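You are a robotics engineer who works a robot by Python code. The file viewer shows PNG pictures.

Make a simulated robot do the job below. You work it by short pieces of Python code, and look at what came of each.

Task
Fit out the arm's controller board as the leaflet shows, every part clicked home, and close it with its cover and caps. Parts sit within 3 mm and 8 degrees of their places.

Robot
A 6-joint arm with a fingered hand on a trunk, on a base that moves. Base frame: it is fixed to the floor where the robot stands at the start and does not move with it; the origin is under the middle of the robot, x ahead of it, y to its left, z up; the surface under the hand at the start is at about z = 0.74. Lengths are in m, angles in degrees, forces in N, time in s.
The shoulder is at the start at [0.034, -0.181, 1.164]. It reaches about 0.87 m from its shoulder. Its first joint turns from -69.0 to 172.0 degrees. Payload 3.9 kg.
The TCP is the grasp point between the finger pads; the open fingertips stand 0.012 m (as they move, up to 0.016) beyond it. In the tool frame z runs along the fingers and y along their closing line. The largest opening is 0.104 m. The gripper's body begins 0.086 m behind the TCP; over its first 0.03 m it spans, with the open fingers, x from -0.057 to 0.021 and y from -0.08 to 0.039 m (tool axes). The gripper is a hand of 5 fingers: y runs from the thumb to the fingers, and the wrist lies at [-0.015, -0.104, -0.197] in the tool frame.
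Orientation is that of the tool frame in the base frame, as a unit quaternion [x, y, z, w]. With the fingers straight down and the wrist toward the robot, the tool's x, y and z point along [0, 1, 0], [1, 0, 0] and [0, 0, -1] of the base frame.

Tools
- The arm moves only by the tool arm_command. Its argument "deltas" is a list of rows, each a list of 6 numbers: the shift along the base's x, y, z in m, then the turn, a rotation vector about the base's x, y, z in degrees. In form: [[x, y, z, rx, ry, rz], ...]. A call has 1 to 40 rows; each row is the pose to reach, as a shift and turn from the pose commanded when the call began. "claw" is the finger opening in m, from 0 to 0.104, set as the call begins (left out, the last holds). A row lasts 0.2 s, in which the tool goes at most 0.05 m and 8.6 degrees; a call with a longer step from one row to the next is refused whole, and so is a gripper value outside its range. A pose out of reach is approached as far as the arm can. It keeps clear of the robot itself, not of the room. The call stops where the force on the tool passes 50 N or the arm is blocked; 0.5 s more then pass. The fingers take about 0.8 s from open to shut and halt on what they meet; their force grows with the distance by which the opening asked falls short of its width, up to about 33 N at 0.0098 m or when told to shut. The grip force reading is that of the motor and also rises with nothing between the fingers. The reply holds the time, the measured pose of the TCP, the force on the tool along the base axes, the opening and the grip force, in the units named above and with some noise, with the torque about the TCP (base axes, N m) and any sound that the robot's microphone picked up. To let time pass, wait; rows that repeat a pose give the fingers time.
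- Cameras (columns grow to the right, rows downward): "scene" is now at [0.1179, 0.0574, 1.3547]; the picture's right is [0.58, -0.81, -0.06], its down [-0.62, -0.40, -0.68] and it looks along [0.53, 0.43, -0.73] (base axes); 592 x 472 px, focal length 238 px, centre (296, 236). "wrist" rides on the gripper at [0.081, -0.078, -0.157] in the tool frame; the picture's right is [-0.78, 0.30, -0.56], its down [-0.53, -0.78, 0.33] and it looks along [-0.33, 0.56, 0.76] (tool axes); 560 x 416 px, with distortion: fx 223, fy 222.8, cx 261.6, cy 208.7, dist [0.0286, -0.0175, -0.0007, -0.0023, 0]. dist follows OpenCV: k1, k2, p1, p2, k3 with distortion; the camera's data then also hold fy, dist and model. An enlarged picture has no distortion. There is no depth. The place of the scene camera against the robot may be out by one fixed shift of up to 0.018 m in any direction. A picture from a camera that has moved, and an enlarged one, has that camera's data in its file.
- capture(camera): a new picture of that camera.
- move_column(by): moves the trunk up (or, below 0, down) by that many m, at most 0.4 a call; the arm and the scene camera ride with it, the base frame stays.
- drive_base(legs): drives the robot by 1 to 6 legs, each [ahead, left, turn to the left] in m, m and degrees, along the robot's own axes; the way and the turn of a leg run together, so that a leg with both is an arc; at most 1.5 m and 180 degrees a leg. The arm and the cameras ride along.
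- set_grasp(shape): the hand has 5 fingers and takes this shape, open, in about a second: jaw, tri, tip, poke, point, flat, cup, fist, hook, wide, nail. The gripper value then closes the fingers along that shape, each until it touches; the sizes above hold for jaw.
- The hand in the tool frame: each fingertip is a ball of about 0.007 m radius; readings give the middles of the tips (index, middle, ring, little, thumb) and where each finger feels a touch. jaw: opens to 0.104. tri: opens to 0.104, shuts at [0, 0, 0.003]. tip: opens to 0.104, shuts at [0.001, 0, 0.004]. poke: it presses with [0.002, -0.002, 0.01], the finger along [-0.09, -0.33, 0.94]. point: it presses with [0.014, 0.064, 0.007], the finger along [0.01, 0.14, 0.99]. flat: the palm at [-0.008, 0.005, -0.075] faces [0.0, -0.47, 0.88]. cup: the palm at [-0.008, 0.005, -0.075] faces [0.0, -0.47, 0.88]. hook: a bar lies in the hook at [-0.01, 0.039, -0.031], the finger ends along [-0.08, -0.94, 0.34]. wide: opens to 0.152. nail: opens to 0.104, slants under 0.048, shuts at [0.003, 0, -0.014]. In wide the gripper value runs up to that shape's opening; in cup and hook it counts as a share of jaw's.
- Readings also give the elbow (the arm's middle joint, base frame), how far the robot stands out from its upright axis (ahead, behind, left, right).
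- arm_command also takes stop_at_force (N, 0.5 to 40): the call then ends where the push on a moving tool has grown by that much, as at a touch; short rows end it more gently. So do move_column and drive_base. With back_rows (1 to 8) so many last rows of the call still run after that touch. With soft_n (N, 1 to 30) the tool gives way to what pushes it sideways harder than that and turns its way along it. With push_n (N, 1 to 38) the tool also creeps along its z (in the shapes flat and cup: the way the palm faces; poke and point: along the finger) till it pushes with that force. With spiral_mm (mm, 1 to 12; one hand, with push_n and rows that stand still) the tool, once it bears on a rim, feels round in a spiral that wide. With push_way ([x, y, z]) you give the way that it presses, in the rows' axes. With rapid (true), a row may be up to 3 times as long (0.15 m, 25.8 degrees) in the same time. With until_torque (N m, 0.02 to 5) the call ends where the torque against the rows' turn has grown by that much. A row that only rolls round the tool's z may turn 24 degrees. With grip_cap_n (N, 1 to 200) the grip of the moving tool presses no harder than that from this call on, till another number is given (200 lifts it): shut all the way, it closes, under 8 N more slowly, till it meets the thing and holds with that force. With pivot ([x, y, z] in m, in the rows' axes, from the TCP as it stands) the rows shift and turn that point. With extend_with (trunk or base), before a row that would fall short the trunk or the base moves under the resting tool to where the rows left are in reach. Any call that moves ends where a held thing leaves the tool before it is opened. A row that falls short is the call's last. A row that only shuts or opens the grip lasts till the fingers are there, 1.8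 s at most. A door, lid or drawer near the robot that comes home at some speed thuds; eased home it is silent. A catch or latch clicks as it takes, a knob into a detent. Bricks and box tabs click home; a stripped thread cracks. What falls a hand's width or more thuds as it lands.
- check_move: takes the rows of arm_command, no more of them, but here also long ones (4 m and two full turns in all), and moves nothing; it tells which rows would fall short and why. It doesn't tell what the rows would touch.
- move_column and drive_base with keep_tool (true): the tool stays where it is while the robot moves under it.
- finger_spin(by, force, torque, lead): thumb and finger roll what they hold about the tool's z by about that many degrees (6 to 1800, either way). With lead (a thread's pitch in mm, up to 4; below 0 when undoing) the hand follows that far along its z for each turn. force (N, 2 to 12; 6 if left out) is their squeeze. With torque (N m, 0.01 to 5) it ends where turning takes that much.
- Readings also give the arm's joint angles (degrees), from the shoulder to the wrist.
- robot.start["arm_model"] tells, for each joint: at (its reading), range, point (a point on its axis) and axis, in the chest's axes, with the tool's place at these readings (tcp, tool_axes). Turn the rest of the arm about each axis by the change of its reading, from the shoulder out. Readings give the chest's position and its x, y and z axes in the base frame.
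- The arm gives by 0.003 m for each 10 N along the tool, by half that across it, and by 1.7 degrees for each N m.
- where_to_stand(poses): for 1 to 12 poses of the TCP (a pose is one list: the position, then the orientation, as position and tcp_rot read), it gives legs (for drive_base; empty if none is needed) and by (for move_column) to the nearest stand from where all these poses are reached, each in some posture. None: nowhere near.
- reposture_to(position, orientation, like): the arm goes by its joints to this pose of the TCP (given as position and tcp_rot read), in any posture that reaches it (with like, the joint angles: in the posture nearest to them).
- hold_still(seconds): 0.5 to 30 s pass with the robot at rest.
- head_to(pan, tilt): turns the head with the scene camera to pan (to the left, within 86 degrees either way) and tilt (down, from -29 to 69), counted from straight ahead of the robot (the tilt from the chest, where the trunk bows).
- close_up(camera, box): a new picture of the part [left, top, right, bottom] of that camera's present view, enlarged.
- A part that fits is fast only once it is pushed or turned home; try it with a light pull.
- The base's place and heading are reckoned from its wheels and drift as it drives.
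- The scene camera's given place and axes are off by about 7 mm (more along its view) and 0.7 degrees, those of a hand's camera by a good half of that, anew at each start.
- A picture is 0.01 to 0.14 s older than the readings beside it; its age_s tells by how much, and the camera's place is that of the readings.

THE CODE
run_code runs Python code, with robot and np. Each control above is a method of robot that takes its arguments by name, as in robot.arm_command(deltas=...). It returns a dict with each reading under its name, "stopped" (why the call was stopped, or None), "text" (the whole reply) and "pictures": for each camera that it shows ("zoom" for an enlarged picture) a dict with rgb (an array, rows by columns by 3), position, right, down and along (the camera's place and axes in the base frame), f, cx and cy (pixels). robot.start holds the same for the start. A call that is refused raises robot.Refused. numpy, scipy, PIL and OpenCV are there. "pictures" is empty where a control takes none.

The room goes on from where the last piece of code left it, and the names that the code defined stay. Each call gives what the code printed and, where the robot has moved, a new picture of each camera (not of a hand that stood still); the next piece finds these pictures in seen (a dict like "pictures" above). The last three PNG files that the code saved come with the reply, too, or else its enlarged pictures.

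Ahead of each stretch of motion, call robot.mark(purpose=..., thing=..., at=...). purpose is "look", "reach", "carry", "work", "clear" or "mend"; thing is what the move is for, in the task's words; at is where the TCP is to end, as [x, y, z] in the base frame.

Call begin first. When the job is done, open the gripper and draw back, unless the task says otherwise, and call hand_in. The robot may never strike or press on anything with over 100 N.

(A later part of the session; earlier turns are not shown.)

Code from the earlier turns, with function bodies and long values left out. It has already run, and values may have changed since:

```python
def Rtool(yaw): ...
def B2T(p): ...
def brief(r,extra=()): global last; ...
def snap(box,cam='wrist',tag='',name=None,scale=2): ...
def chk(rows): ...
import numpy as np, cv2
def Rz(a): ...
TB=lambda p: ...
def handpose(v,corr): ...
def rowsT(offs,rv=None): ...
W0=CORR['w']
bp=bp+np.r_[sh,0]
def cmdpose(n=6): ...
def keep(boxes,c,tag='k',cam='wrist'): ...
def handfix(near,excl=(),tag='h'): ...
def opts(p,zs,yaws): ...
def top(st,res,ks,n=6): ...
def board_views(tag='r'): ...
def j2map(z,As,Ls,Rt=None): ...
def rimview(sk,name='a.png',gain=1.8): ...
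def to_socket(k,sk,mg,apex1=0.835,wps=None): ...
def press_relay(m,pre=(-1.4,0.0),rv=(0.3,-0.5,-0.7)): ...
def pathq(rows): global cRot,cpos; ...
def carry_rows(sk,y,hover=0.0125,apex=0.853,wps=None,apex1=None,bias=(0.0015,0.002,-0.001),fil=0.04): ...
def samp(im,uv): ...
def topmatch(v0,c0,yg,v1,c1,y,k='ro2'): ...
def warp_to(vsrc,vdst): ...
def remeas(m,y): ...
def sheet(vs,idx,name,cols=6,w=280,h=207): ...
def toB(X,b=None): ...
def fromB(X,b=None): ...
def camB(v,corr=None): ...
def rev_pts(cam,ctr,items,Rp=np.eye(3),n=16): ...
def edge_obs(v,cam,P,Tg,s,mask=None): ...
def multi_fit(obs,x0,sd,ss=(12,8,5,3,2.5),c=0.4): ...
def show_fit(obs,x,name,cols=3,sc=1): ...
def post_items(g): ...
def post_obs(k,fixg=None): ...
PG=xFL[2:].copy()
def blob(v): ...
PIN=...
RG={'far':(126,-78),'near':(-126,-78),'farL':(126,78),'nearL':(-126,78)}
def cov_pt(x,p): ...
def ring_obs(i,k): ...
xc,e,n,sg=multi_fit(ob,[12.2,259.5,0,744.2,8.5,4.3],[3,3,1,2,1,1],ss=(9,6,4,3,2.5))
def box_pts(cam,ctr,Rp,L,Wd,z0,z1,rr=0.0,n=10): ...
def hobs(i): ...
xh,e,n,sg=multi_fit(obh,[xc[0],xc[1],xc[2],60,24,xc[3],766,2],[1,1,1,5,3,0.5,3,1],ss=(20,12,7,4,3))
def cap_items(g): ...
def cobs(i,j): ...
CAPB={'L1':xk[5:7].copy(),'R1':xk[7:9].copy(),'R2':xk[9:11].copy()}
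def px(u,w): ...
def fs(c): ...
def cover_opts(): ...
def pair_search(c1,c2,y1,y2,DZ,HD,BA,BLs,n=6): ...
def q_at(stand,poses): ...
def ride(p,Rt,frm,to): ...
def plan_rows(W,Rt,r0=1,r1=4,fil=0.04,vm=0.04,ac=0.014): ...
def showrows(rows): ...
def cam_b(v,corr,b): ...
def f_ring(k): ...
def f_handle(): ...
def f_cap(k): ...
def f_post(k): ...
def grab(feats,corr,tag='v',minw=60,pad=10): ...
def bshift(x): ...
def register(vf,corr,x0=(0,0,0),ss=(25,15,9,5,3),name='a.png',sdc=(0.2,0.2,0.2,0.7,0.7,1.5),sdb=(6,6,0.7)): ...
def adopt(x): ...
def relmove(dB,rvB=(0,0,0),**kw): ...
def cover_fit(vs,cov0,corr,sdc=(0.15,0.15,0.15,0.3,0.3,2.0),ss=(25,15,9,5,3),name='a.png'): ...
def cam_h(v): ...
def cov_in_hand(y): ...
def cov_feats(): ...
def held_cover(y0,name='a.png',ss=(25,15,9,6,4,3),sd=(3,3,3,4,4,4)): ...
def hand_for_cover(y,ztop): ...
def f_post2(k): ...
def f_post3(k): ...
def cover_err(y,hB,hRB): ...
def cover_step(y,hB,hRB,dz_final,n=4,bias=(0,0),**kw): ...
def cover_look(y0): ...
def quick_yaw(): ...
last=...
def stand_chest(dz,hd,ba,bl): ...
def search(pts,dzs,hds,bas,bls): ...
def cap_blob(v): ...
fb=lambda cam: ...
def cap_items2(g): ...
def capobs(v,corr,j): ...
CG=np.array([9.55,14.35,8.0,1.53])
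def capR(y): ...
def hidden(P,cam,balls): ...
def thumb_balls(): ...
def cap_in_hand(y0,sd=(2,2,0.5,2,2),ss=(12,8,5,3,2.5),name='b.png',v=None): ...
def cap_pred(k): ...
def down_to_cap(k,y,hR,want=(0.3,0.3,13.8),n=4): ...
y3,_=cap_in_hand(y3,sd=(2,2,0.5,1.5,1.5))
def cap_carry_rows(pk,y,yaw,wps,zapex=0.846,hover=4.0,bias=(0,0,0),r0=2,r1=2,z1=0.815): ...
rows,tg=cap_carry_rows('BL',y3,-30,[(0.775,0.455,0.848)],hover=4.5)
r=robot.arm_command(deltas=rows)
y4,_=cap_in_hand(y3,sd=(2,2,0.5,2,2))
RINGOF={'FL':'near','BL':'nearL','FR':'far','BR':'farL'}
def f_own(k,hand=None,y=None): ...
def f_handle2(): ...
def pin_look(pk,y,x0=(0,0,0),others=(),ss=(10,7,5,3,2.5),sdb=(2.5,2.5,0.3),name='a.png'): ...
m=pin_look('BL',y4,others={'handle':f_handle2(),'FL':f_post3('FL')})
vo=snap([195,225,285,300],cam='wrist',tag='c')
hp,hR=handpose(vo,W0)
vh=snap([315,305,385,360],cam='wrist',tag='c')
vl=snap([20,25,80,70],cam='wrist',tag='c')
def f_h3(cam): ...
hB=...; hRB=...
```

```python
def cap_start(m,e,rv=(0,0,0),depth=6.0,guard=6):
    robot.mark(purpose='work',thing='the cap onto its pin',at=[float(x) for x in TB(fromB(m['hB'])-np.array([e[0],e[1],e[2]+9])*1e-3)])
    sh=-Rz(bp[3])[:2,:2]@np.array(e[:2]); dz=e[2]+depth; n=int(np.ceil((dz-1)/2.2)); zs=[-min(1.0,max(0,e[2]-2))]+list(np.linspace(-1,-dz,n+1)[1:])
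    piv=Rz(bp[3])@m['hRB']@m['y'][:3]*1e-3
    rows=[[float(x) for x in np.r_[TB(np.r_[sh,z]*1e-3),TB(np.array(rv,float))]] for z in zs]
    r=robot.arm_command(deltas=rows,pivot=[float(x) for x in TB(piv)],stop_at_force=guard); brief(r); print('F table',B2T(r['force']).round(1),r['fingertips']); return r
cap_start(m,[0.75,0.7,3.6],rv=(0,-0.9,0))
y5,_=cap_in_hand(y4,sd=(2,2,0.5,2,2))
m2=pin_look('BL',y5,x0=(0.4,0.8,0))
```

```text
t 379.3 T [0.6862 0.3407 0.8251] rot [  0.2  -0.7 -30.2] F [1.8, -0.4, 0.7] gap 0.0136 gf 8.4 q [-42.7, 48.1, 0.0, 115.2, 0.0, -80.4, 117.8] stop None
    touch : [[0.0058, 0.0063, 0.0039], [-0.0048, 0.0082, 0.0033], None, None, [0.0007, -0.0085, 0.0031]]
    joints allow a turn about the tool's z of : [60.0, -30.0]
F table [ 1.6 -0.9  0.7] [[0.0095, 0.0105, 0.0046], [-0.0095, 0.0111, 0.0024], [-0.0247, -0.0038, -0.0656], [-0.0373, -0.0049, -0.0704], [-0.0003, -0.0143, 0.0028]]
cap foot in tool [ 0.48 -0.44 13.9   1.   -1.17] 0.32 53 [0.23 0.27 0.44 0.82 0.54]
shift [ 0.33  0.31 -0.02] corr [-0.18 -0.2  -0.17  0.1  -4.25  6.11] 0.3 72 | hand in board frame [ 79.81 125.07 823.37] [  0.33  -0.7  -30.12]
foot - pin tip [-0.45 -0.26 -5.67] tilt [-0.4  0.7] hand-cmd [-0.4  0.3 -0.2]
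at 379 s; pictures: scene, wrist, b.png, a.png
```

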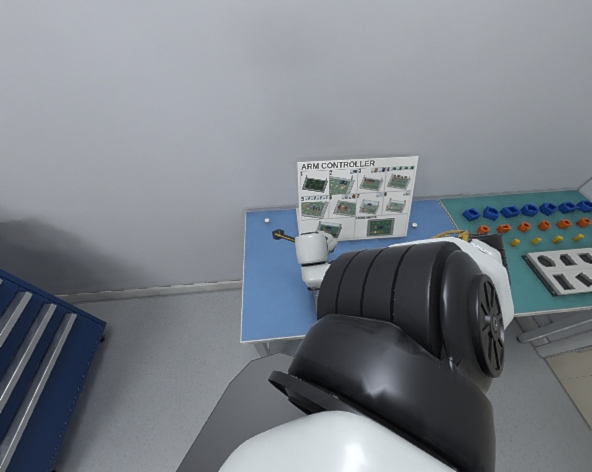

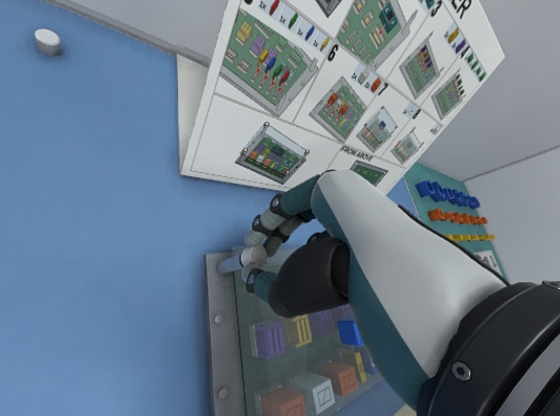

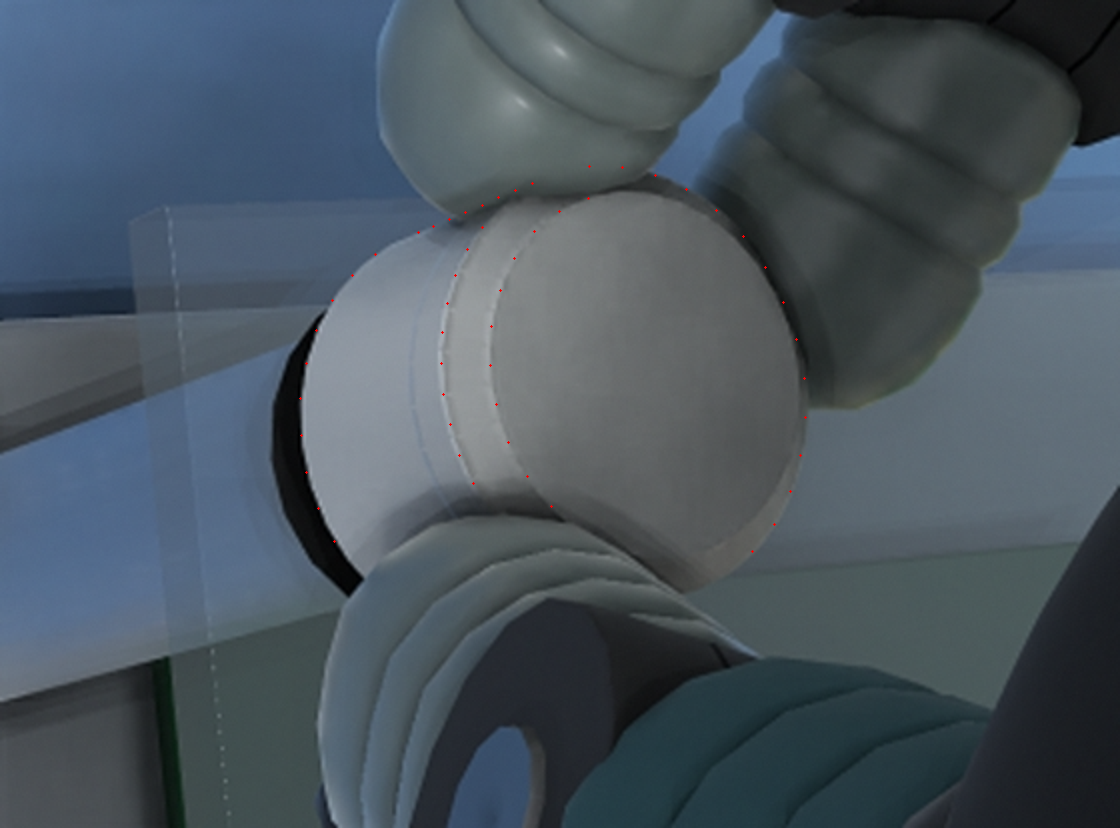

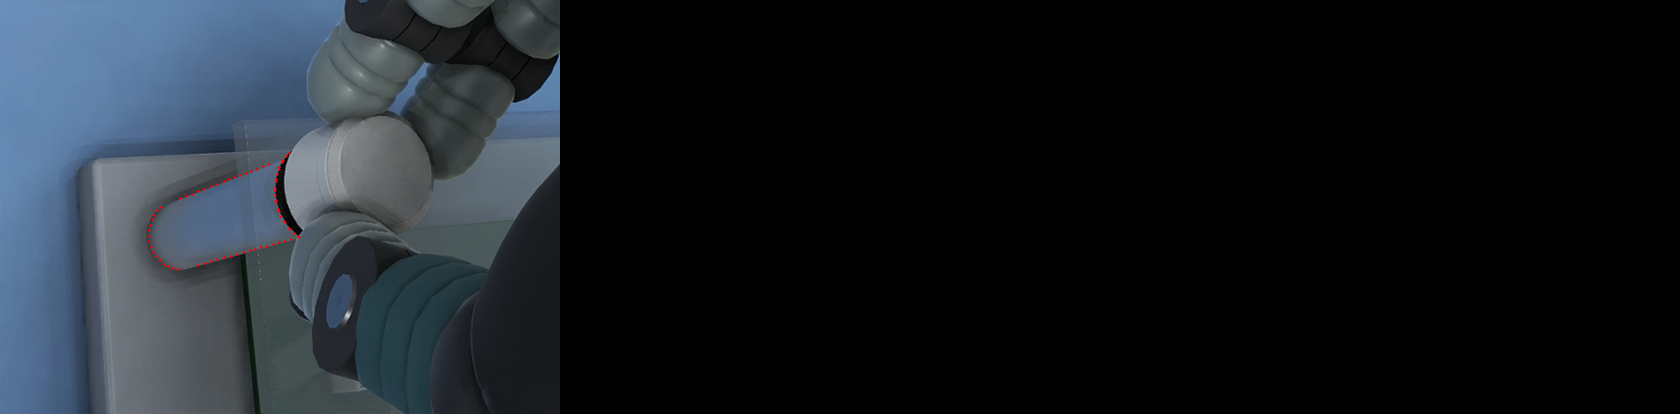

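```python
def cap_press(m,over=6.5,lat=(0.5,0),guard=18,cap=15):
    rem=m['e'][2]+9.1; z=-(rem+over); lx,ly=lat
    o=[[lx,ly,-min(2.0,rem)],[lx,ly,-rem-0.5],[lx,ly,-rem-over*0.45],[lx,ly,-rem-over*0.8],[lx,ly,z],[lx,ly,z],[lx,ly,-rem-over*0.55],[lx,ly,-rem-1.5]]
    r=robot.arm_command(deltas=rowsT(np.array(o)*1e-3),grip_cap_n=cap,stop_at_force=guard); brief(r); print('F table',B2T(r['force']).round(1),r['fingertips']); return r
r=cap_press(m2,lat=(0.6,-0.2))
y6,_=cap_in_hand(y5-[0,0,0.5,0,0],sd=(2,2,1.0,2,2))
m3=pin_look('BL',y6,x0=(0.4,0.5,0))
```

```text
t 381.3 T [0.688  0.3388 0.8212] rot [  0.3  -0.5 -30.2] F [0.7, -0.5, 2.6] gap 0.0129 gf 15.1 q [-42.0, 47.0, 0.0, 114.2, -0.6, -79.8, 116.8] stop None
    touch : [[0.0055, 0.0068, 0.0033], [-0.005, 0.008, 0.0044], None, None, [0.0003, -0.0102, 0.0027]]
    joints allow a turn about the tool's z of : [60.0, -30.0]
    heard : snap
F table [ 0.5 -0.7  2.6] [[0.0082, 0.0109, 0.0025], [-0.0095, 0.0111, 0.0024], [-0.0247, -0.0038, -0.0656], [-0.0373, -0.0049, -0.0704], [-0.0002, -0.0153, 0.0024]]
cap foot in tool [ 0.29 -0.54 13.18  1.24 -0.26] 0.39 55 [0.33 0.35 0.65 0.87 0.56]
shift [-0.2  -0.05  0.  ] corr [-0.21 -0.17 -0.2   0.07 -4.28  6.32] 0.25 56 | hand in board frame [ 80.35 124.86 819.01] [  0.37  -0.68 -30.04]
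foot - pin tip [-0.1  -0.58 -9.32] tilt [0.6 0.5] hand-cmd [-0.5  0.4  0.9]
at 381 s; pictures: scene, wrist, b.png, a.png
```

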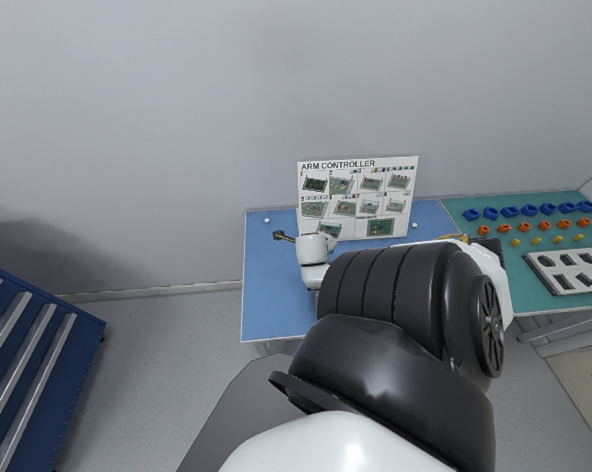

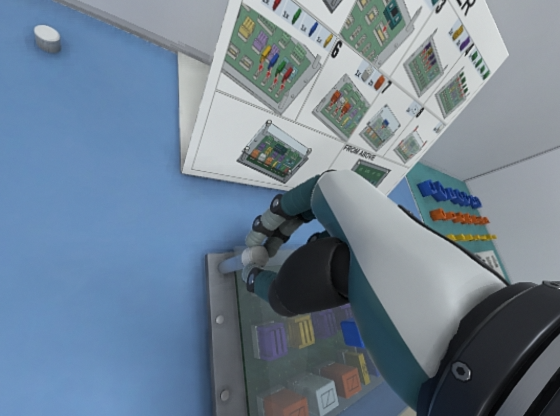

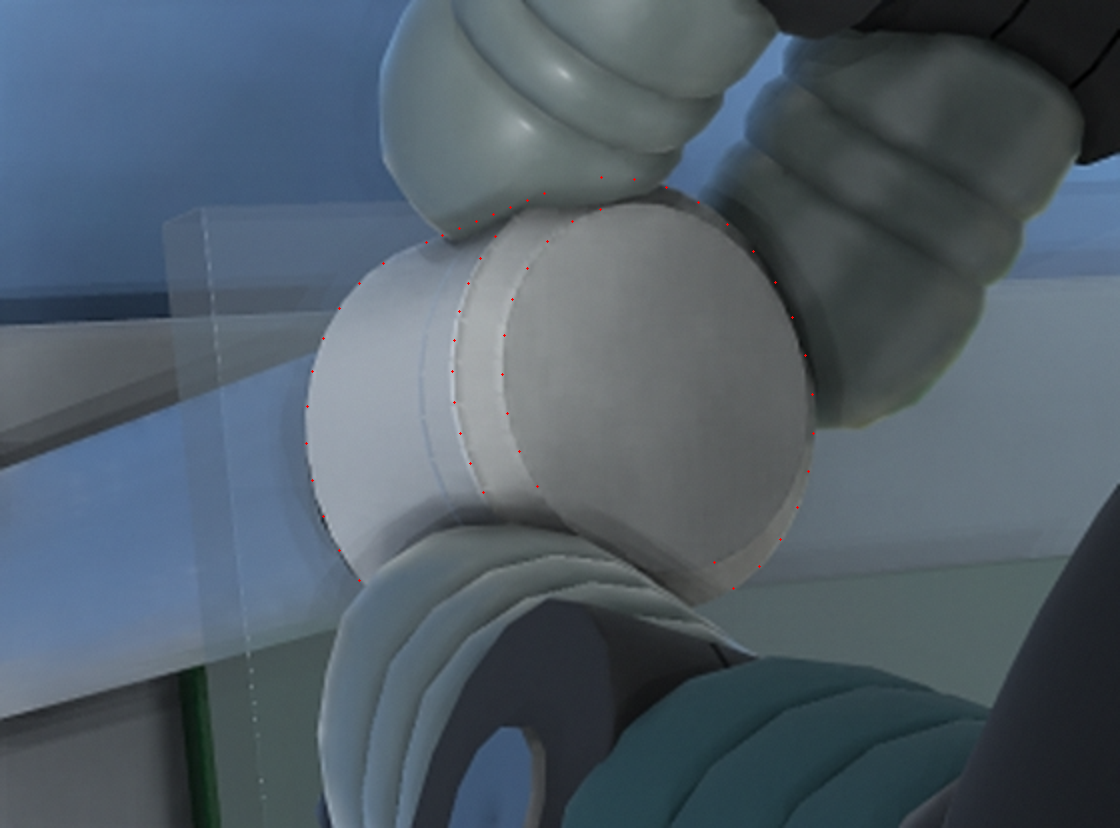

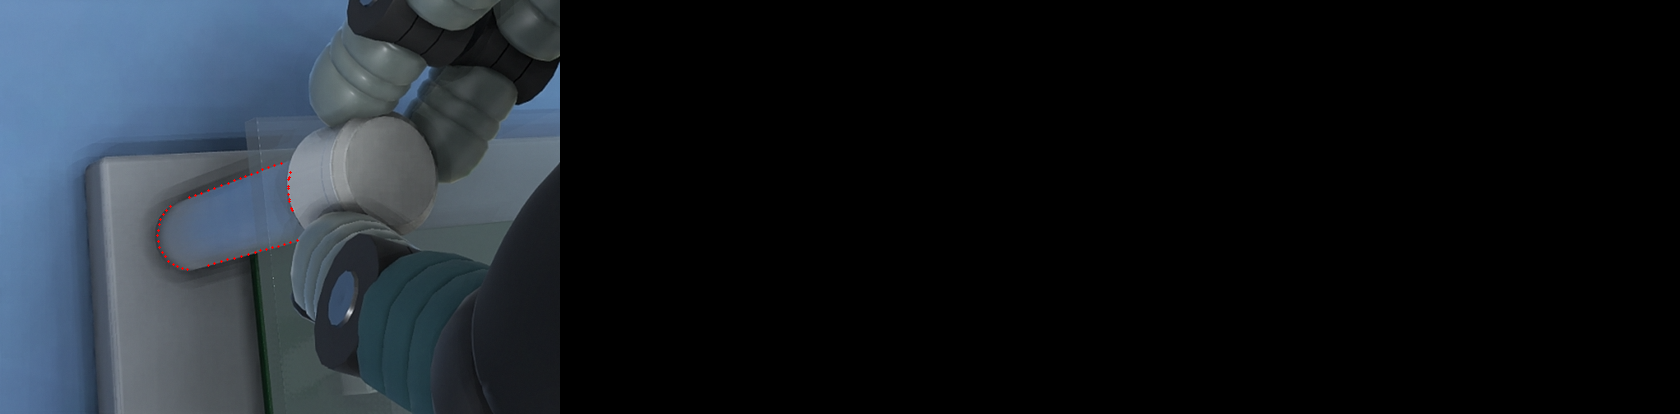

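```python
def cap_letgo():
    robot.mark(purpose='clear',thing='the cap',at=[float(x) for x in TB(cmdpose()[0]+[0,0,0.03])])
    r=robot.arm_command(deltas=[[0.0]*6],claw=0.032); brief(r); print(r['fingertips']); return r
cap_letgo()
CT={k:fromB(np.r_[CAPB[k]*1e-3,0])[:2] for k in CAPB}
def reach_rows(k,yaw,wps,z1=0.85,r0=2,r1=2,hover=0.781):
    c_=cmdpose()[0]; tg=np.r_[CT[k],hover]
    return plan_rows([np.r_[c_[:2],z1]]+[np.array(w,float) for w in wps]+[tg+[0,0,0.04],tg],Rtool(yaw),r0=r0,r1=r1,fil=[0.012]+[0.04]*(len(wps)+2),vm=0.038,ac=0.012)
rows=reach_rows('L2',15,[(0.775,0.465,0.852)]); showrows(rows)
```

```text
t 382.6 T [0.6872 0.3385 0.8188] rot [  0.3  -0.5 -30.2] F [-0.2, -0.1, -0.6] gap 0.0332 gf 0.0 q [-41.9, 46.7, 0.0, 114.1, -0.8, -79.8, 116.7] stop None
    mean force : [0.12, -0.12, 1.12]
    joints allow a turn about the tool's z of : [60.0, -30.0]
[[0.0097, 0.0228, 0.0038], [-0.0081, 0.0231, 0.004], [-0.0257, -0.007, -0.0583], [-0.0368, -0.0076, -0.0635], [-0.0009, -0.024, 0.0031]]
[0.6862 0.3386 0.8252] [  0.2  -0.7 -30.2]
[0.6866 0.3392 0.8431] [  0.2  -0.7 -30.2]
[0.7017 0.3606 0.8503] [  0.2  -0.7 -30.2]
[0.7222 0.3898 0.8508] [  0.2  -0.7 -26.4]
[0.7427 0.419  0.8513] [  0.2  -0.6 -21. ]
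[0.7645 0.4472 0.8512] [  0.1  -0.5 -14.6]
[0.7932 0.4676 0.8476] [ 0.1 -0.4 -7.6]
[0.8265 0.4781 0.8408] [ 0.1 -0.3 -0.6]
[0.8603 0.4867 0.8335] [ 0.  -0.1  5.8]
[0.8938 0.4952 0.8247] [ 0.  -0.1 11.2]
[0.914  0.5003 0.8052] [-0.  0. 15.]
[0.9178 0.5013 0.7878] [-0.  0. 15.]
[0.918  0.5013 0.781 ] [-0.  0. 15.]
q min [-47.  34.  48.  -0. -85.  29.] max [ 20.  55. 118.  16. -40. 124.] step [ 9.  8. 12.  4.  8. 12.] margin [22. 17. 20. 24. 27. 29. 29. 29. 29. 30. 26. 22. 20.]
every row is in reach
at 383 s; pictures: scene, wrist
```

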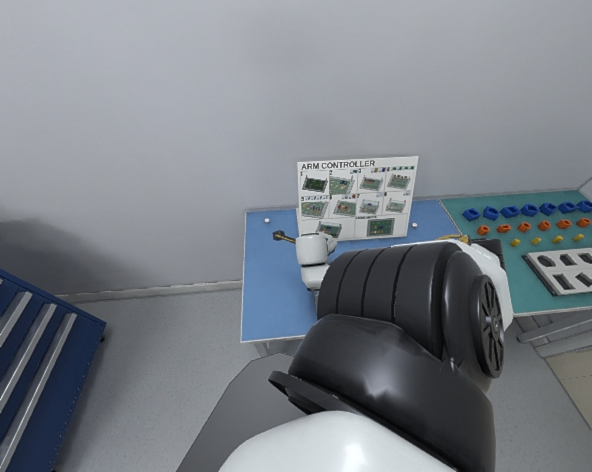

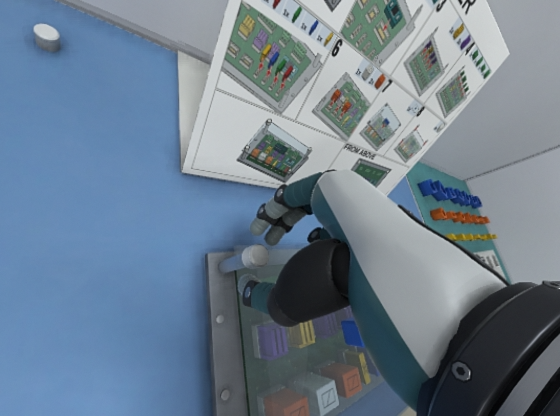

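```python
cap_in_hand(y6,sd=(2,2,1.0,2,2),name='c.png')
robot.mark(purpose='reach',thing='the second cap',at=[float(x) for x in TB([*CT['L2'],0.754])])
r=robot.arm_command(deltas=rows); brief(r)
y0,hp,hR=cap_pred('L2'); print(y0.round(2)); y1,_=cap_in_hand(y0,sd=(2,2,0.5,0.2,0.2),ss=(22,14,8,5,3,2.5))
print(chk(rowsT([[0,0,-0.029]])))
```

```text
cap foot in tool [ 0.72 -0.09 12.42  0.76 -0.1 ] 0.19 80 [0.28 0.24 0.54 0.5  0.5 ]
t 386.2 T [0.9171 0.5017 0.7808] rot [-0.3 -0.2 15.1] F [-0.6, 0.0, -0.1] gap 0.0332 gf 0.0 q [17.7, 34.0, 0.0, 51.7, 14.9, -41.2, 30.1] stop None
    joints allow a turn about the tool's z of : [50.0, -30.0]
[ 0.28  1.16 40.37  0.11  0.29]
cap foot in tool [ 0.46 -0.4  40.41  0.11  0.28] 0.16 80 [0.19 0.16 0.42 0.19 0.19]
every row is in reach
at 386 s; pictures: scene, wrist, c.png, b.png
```

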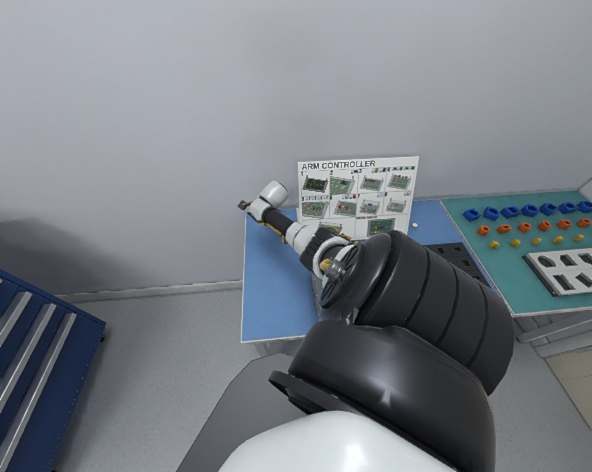

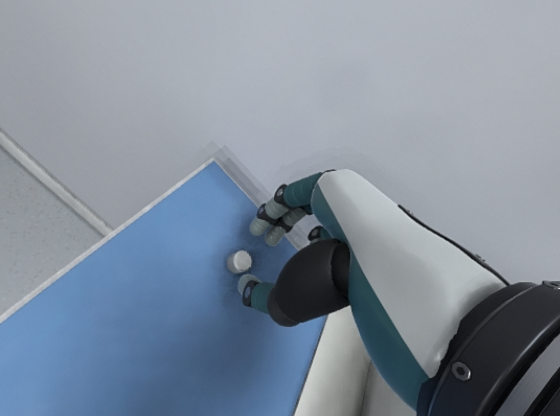

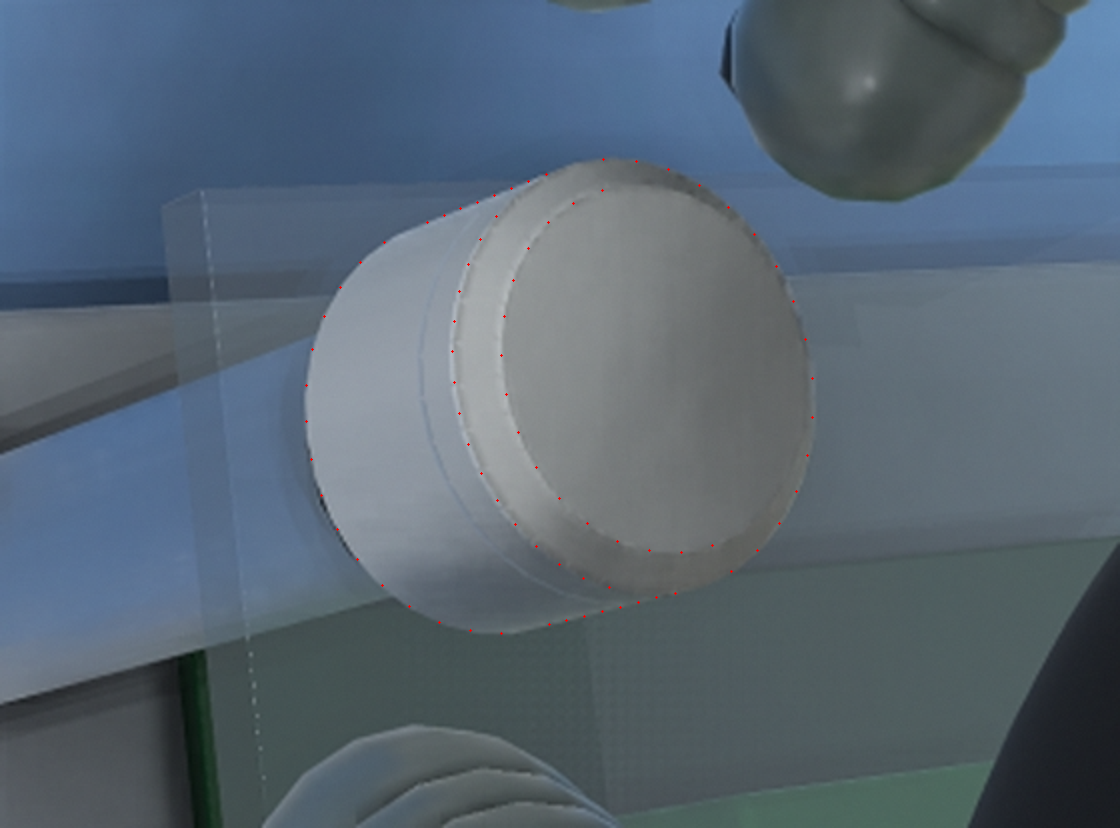

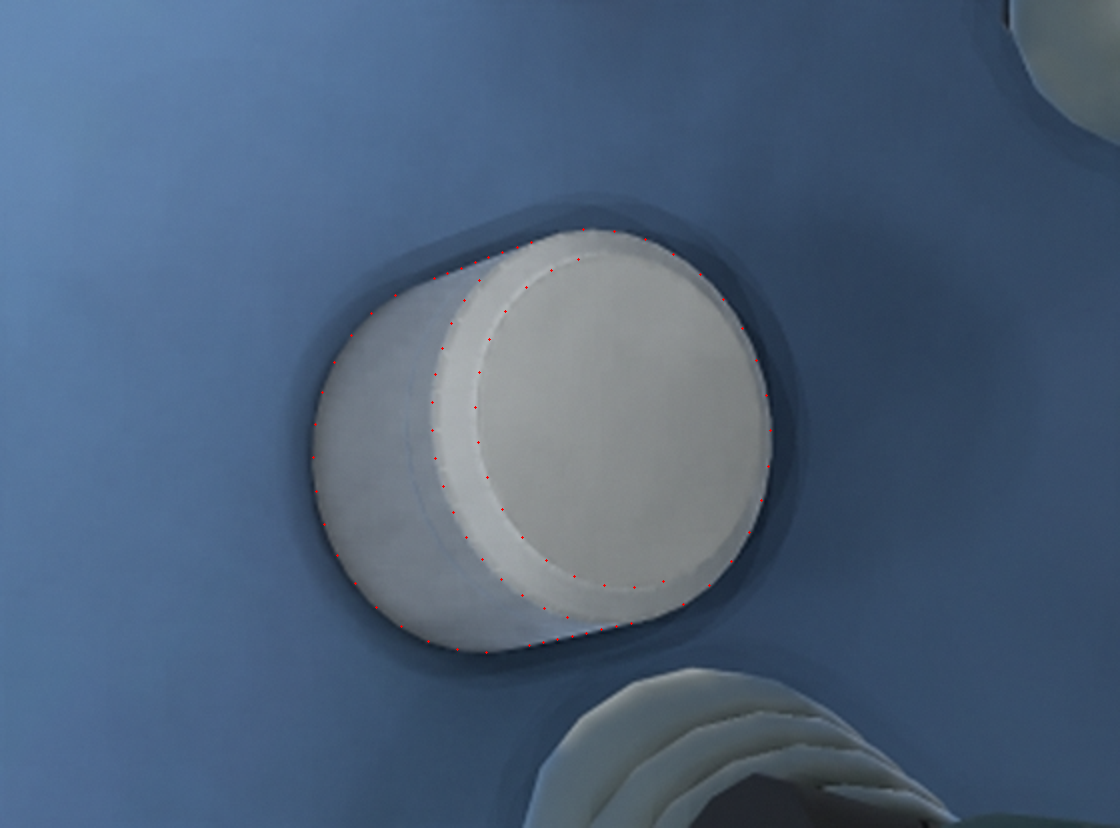

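```python
def take_cap(k,y1,hR):
    hp,_=handpose(snap([215,205,295,285],cam='wrist',tag='c'),W0); CAPB[k]=toB(hp+hR@y1[:3]*1e-3)[:2]*1e3
    down_to_cap(k,y1,hR,want=(0.3,0.3,13.2))
    y0,hp,hR=cap_pred(k); y2,_=cap_in_hand(y0,sd=(2,2,0.7,0.2,0.2),name='c.png',ss=(22,14,8,5,3,2.5))
    if np.abs(y2[:2]-[0.3,-0.3]).max()>2.2 or not 12.0<y2[2]<15.3: print('CHECK'); return y2,False
    r=robot.arm_command(deltas=[[0.0]*6]*3,claw=0.0,grip_cap_n=12); brief(r); print(r['fingertips'])
    y3,_=cap_in_hand(np.r_[0.35,-0.6,y2[2:]],sd=(2,2,0.4,1.5,1.5)); t=last.get('touch'); return y3,bool(t and t[0] and t[1] and t[4])
y3,ok=take_cap('L2',y1,hR); print(ok)
if ok:
    rows,tg=cap_carry_rows('FL',y3,-20,[(0.78,0.475,0.845),(0.61,0.425,0.845)],zapex=0.843,hover=4.0); showrows(rows)
```

```text
down [ -0.6  -0.1 -27.2]
t 387.3 T [0.9174 0.5029 0.7546] rot [-0.2  0.  15.1] F [-0.4, 0.0, 0.1] gap 0.0332 gf 0.1 q [22.1, 31.7, 0.0, 41.3, 14.0, -34.9, 27.2] stop None
    joints allow a turn about the tool's z of : [40.0, -20.0]
cap foot in tool [-0.66 -0.86 13.29  0.04  0.15] 0.23 79 [0.24 0.2  0.46 0.19 0.19]
t 389.0 T [0.9177 0.5023 0.7533] rot [-0.3 -0.  15.1] F [-0.1, -1.1, 0.9] gap 0.0118 gf 7.0 q [21.8, 31.8, 0.0, 41.6, 13.9, -34.9, 27.3] stop None
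    mean force : [-0.15, -0.29, 0.06]
    touch : [[0.005, 0.0077, 0.0041], [-0.0056, 0.0075, 0.0044], None, None, [-0.0004, -0.0104, 0.0032]]
    joints allow a turn about the tool's z of : [40.0, -20.0]
[[0.0087, 0.0097, 0.0038], [-0.0091, 0.0121, 0.0044], [-0.0249, -0.0071, -0.0587], [-0.0358, -0.0083, -0.0639], [0.0009, -0.017, 0.0029]]
cap foot in tool [-0.63 -1.05 13.26  0.64  0.  ] 0.35 58 [0.21 0.23 0.36 0.7  0.52]
True
[0.9178 0.5015 0.7608] [-0.2 -0.2 15.1]
[0.9176 0.5014 0.7791] [-0.2 -0.2 15.1]
[0.9083 0.4996 0.8068] [-0.2 -0.2 15.1]
[0.8795 0.4941 0.8233] [-0.2 -0.2 13.3]
[0.8466 0.4878 0.8305] [-0.2 -0.2 10.9]
[0.8136 0.4814 0.8376] [-0.2 -0.2  8. ]
[0.7804 0.4741 0.8428] [-0.1 -0.1  4.7]
[0.7473 0.4654 0.8449] [-0.1 -0.1  1.2]
[0.7144 0.4557 0.845 ] [-0.1 -0.1 -2.5]
[0.6814 0.446  0.845 ] [-0.1 -0.1 -6.2]
[0.6485 0.4363 0.845 ] [-0.1 -0.1 -9.7]
[0.6169 0.423  0.8449] [ -0.  -0. -13.]
[0.5894 0.4026 0.8445] [ -0.   -0.  -15.9]
[0.5656 0.3779 0.8439] [ -0.   -0.  -18.3]
[0.5452 0.3562 0.8426] [  0.   -0.  -20.2]
[0.5331 0.3434 0.8381] [  0.   -0.  -20.2]
[0.531  0.3411 0.8324] [  0.   -0.  -20.2]
q min [-54.  16.  42. -29. -83.  27.] max [ 22.  41. 130.  16. -36.  97.] step [ 9.  5. 13.  5.  7.  9.] margin [15. 20. 29. 29. 28. 28. 28. 28. 30. 27. 24. 20. 17. 15. 14. 12. 12.]
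every row is in reach
at 389 s; pictures: scene, wrist, c.png, b.png
```

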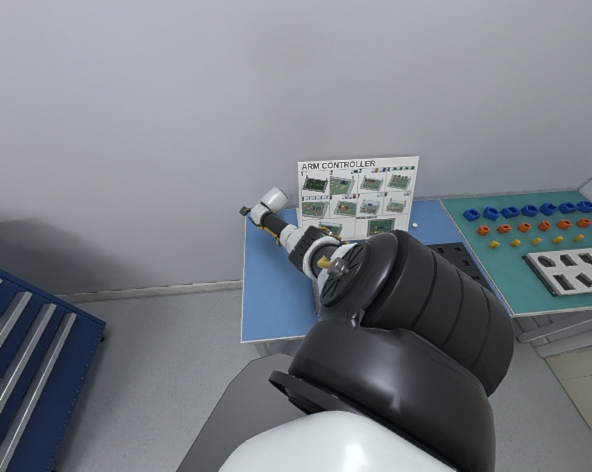

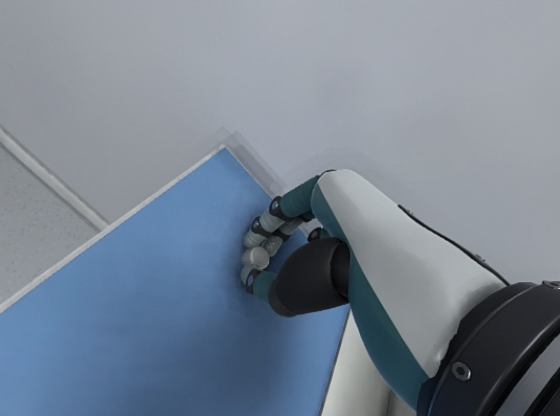

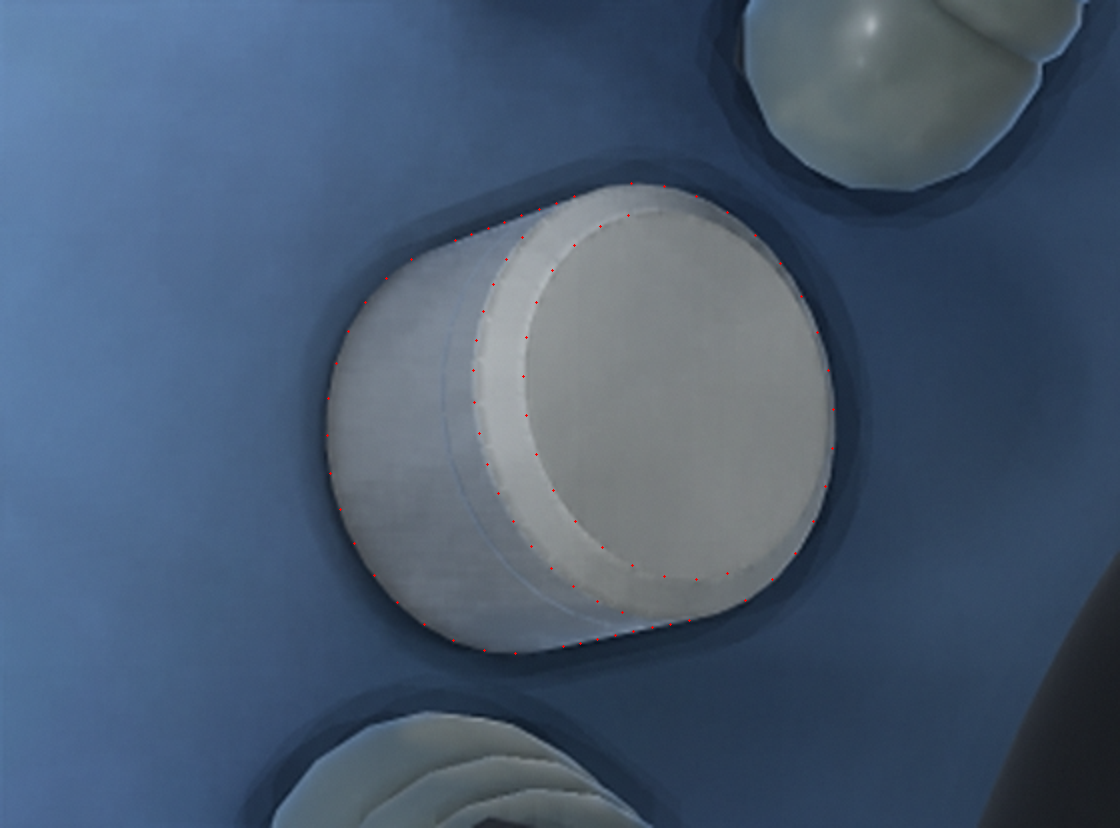

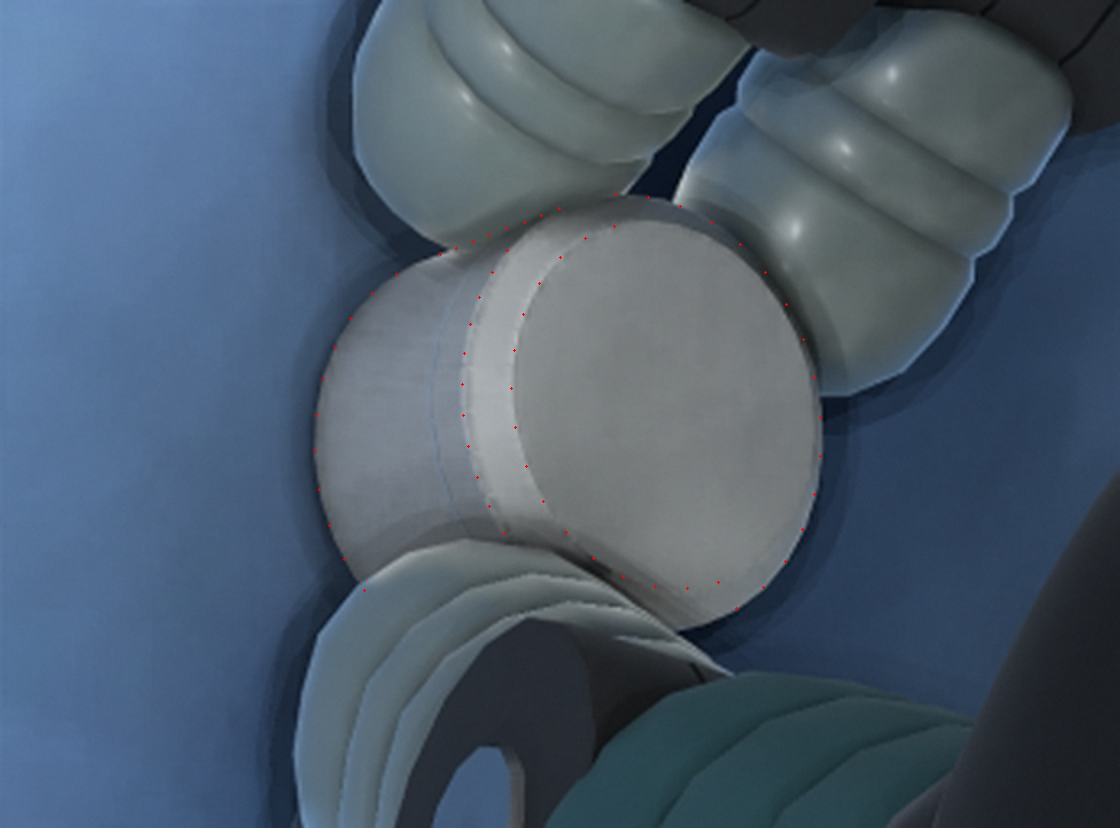

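```python
robot.mark(purpose='carry',thing='the second cap onto the front left pin',at=[float(x) for x in TB(tg-[0,0,0.013])])
r=robot.arm_command(deltas=rows); brief(r); print(r['fingertips'])
y4,_=cap_in_hand(y3,sd=(2,2,0.4,2,2))
def f_seated(k): return lambda cam:rev_pts(cam,np.r_[PIN[k],806.0]*1e-3,cap_items2(CG))
def f_postlow(k): return lambda cam:rev_pts(cam,np.r_[PIN[k]*1e-3,0],[('sil',PG[0],756,792),('circ',PG[0],751.0,'near')])
vo=snap([195,225,285,300],cam='wrist',tag='c')
show_fit([(vo,lambda x:cam_b(vo,W0,bp),lambda x,cam:f_own('FL')(cam))],None,'c.png',cols=1,sc=2)
m=pin_look('FL',y4,others={'BLcap':f_seated('BL'),'BLpost':f_postlow('BL')},ss=(16,10,7,5,3,2.5))
```

```text
t 393.7 T [0.5313 0.3419 0.832 ] rot [  0.3   0.  -20.2] F [0.3, -0.3, 0.4] gap 0.0104 gf 12.0 q [-54.1, 16.2, 0.0, 129.1, -28.5, -75.3, 97.4] stop None
    touch : [[0.0048, 0.006, 0.0045], [-0.0059, 0.0083, 0.0035], None, None, [-0.001, -0.0106, 0.0033]]
    joints allow a turn about the tool's z of : [50.0, -20.0]
[[0.0079, 0.0092, 0.0043], [-0.0077, 0.0117, 0.0029], [-0.0251, -0.0032, -0.0657], [-0.037, -0.0046, -0.0701], [0.0, -0.0151, 0.0028]]
cap foot in tool [-1.14 -1.18 13.22  1.42 -0.43] 0.32 49 [0.22 0.26 0.37 0.92 0.57]
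shift [ 0.78 -0.46 -0.02] corr [-0.21 -0.09 -0.22 -0.25 -3.99  8.25] 0.37 203 | hand in board frame [-74.86 126.1  830.37] [  0.21   0.14 -20.08]
foot - pin tip [-0.62 -0.51  2.01] tilt [0.3 1.6] hand-cmd [ 0.  -0.1 -2.2]
at 394 s; pictures: scene, wrist, b.png, c.png, a.png
```

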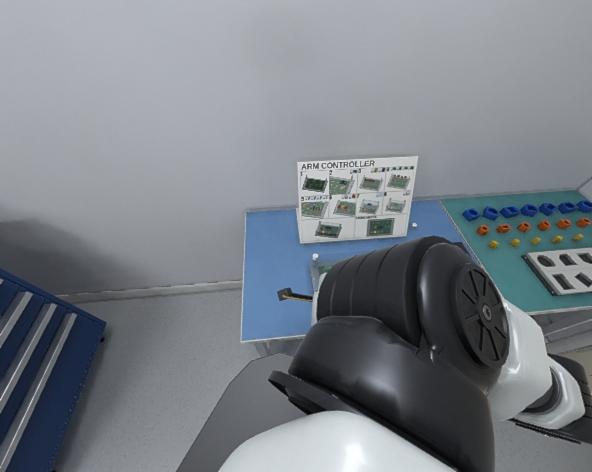

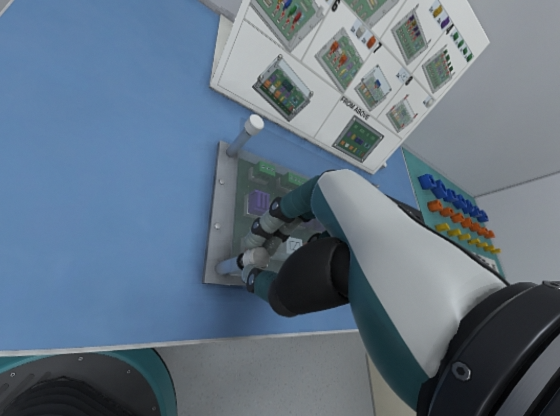

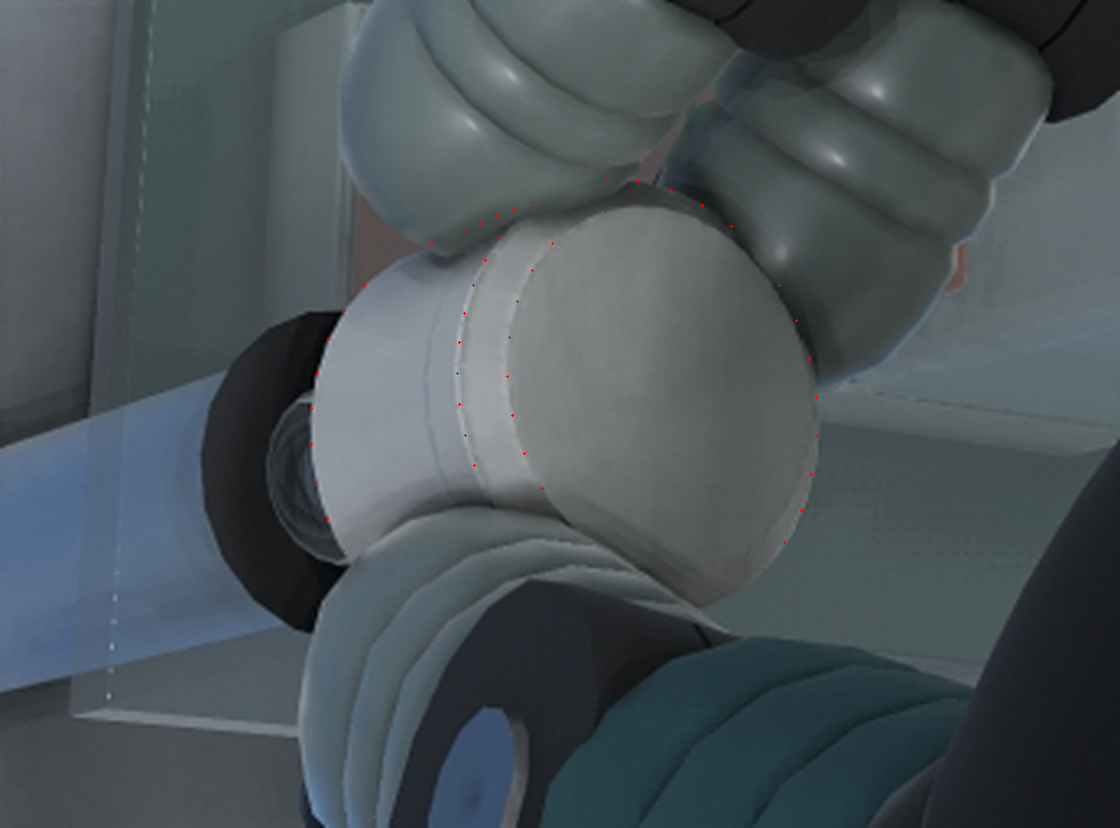

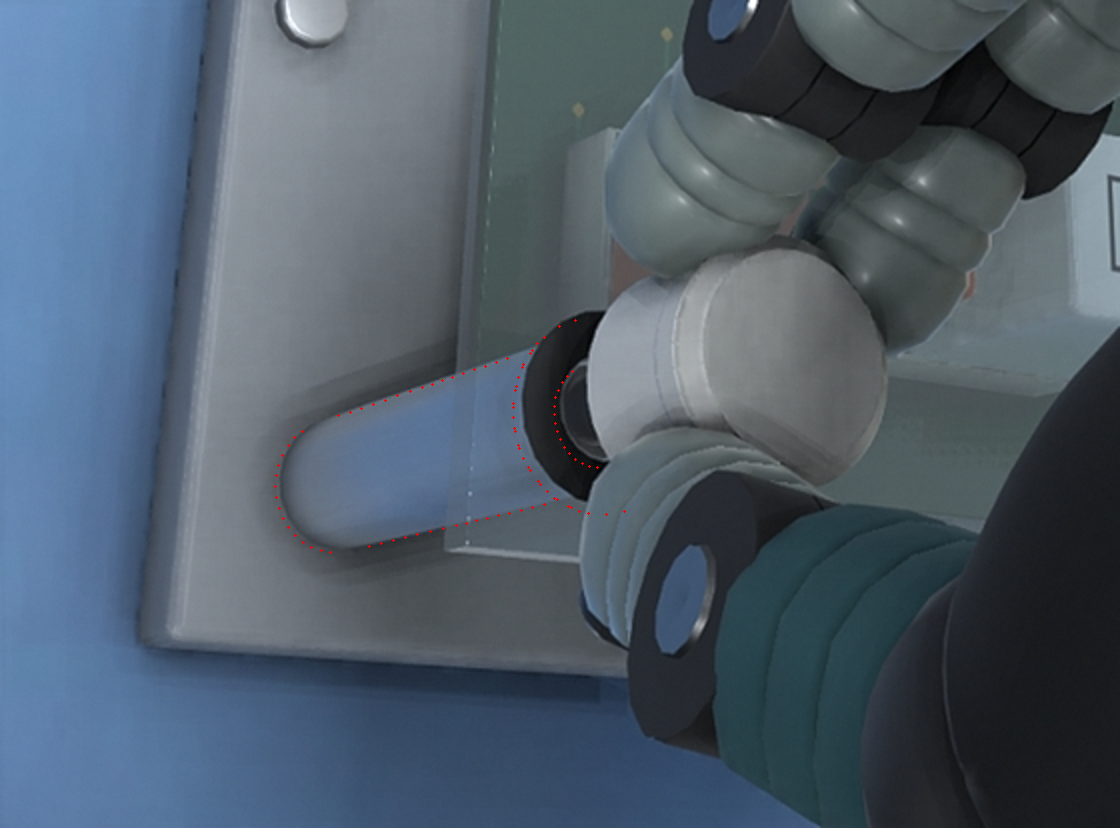

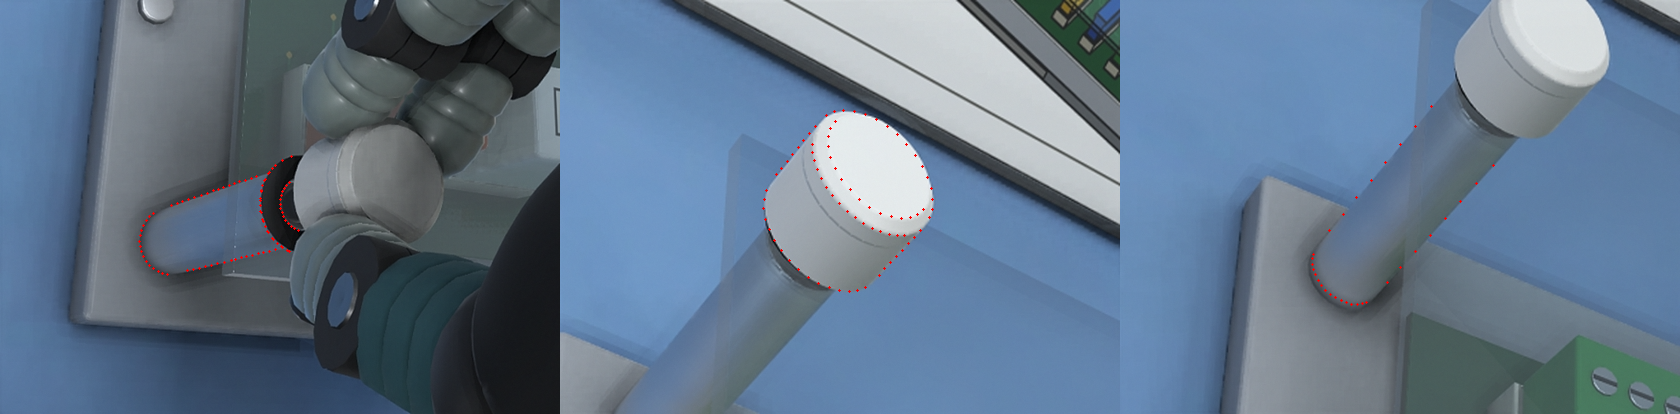

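```python
vb_=snap([228,105,278,143],cam='wrist',tag='c',name='c.png')
vp_=snap([205,125,265,170],cam='wrist',tag='c')
def fitseat(k,vs,corr,b):
    ob=[(v,(lambda x,v=v:cam_b(v,corr,b)),(lambda x,cam:rev_pts(cam,np.r_[x[:2]+PIN[k],x[2]]*1e-3,cap_items2(CG)))) for v in vs]
    x,e,n,sg=multi_fit(ob,[0,0,806.2],[0.25,0.25,2],ss=(9,6,4,3)); print(k,'cap offset, foot height',x.round(2),round(e,2),n); return x,ob
m=pin_look('FL',y4,others={'BLpost':f_postlow('BL')},ss=(16,10,7,5,3,2.5),x0=(0.7,-0.4,0))
xs,ob=fitseat('BL',[vb_],m['x'][3:],bshift(m['x']))
```

```text
shift [ 1.42 -0.83  0.15] corr [-0.12  0.07 -0.12  0.01 -4.14  6.62] 0.4 122 | hand in board frame [-75.31 127.01 832.11] [  0.13  -0.05 -20.32]
foot - pin tip [-1.05  0.38  3.74] tilt [0.2 1.4] hand-cmd [-0.4  0.8 -0.4]
BL cap offset, foot height [ -0.    -0.04 807.74] 0.28 80
at 394 s; pictures: scene, wrist, c.png, a.png
```

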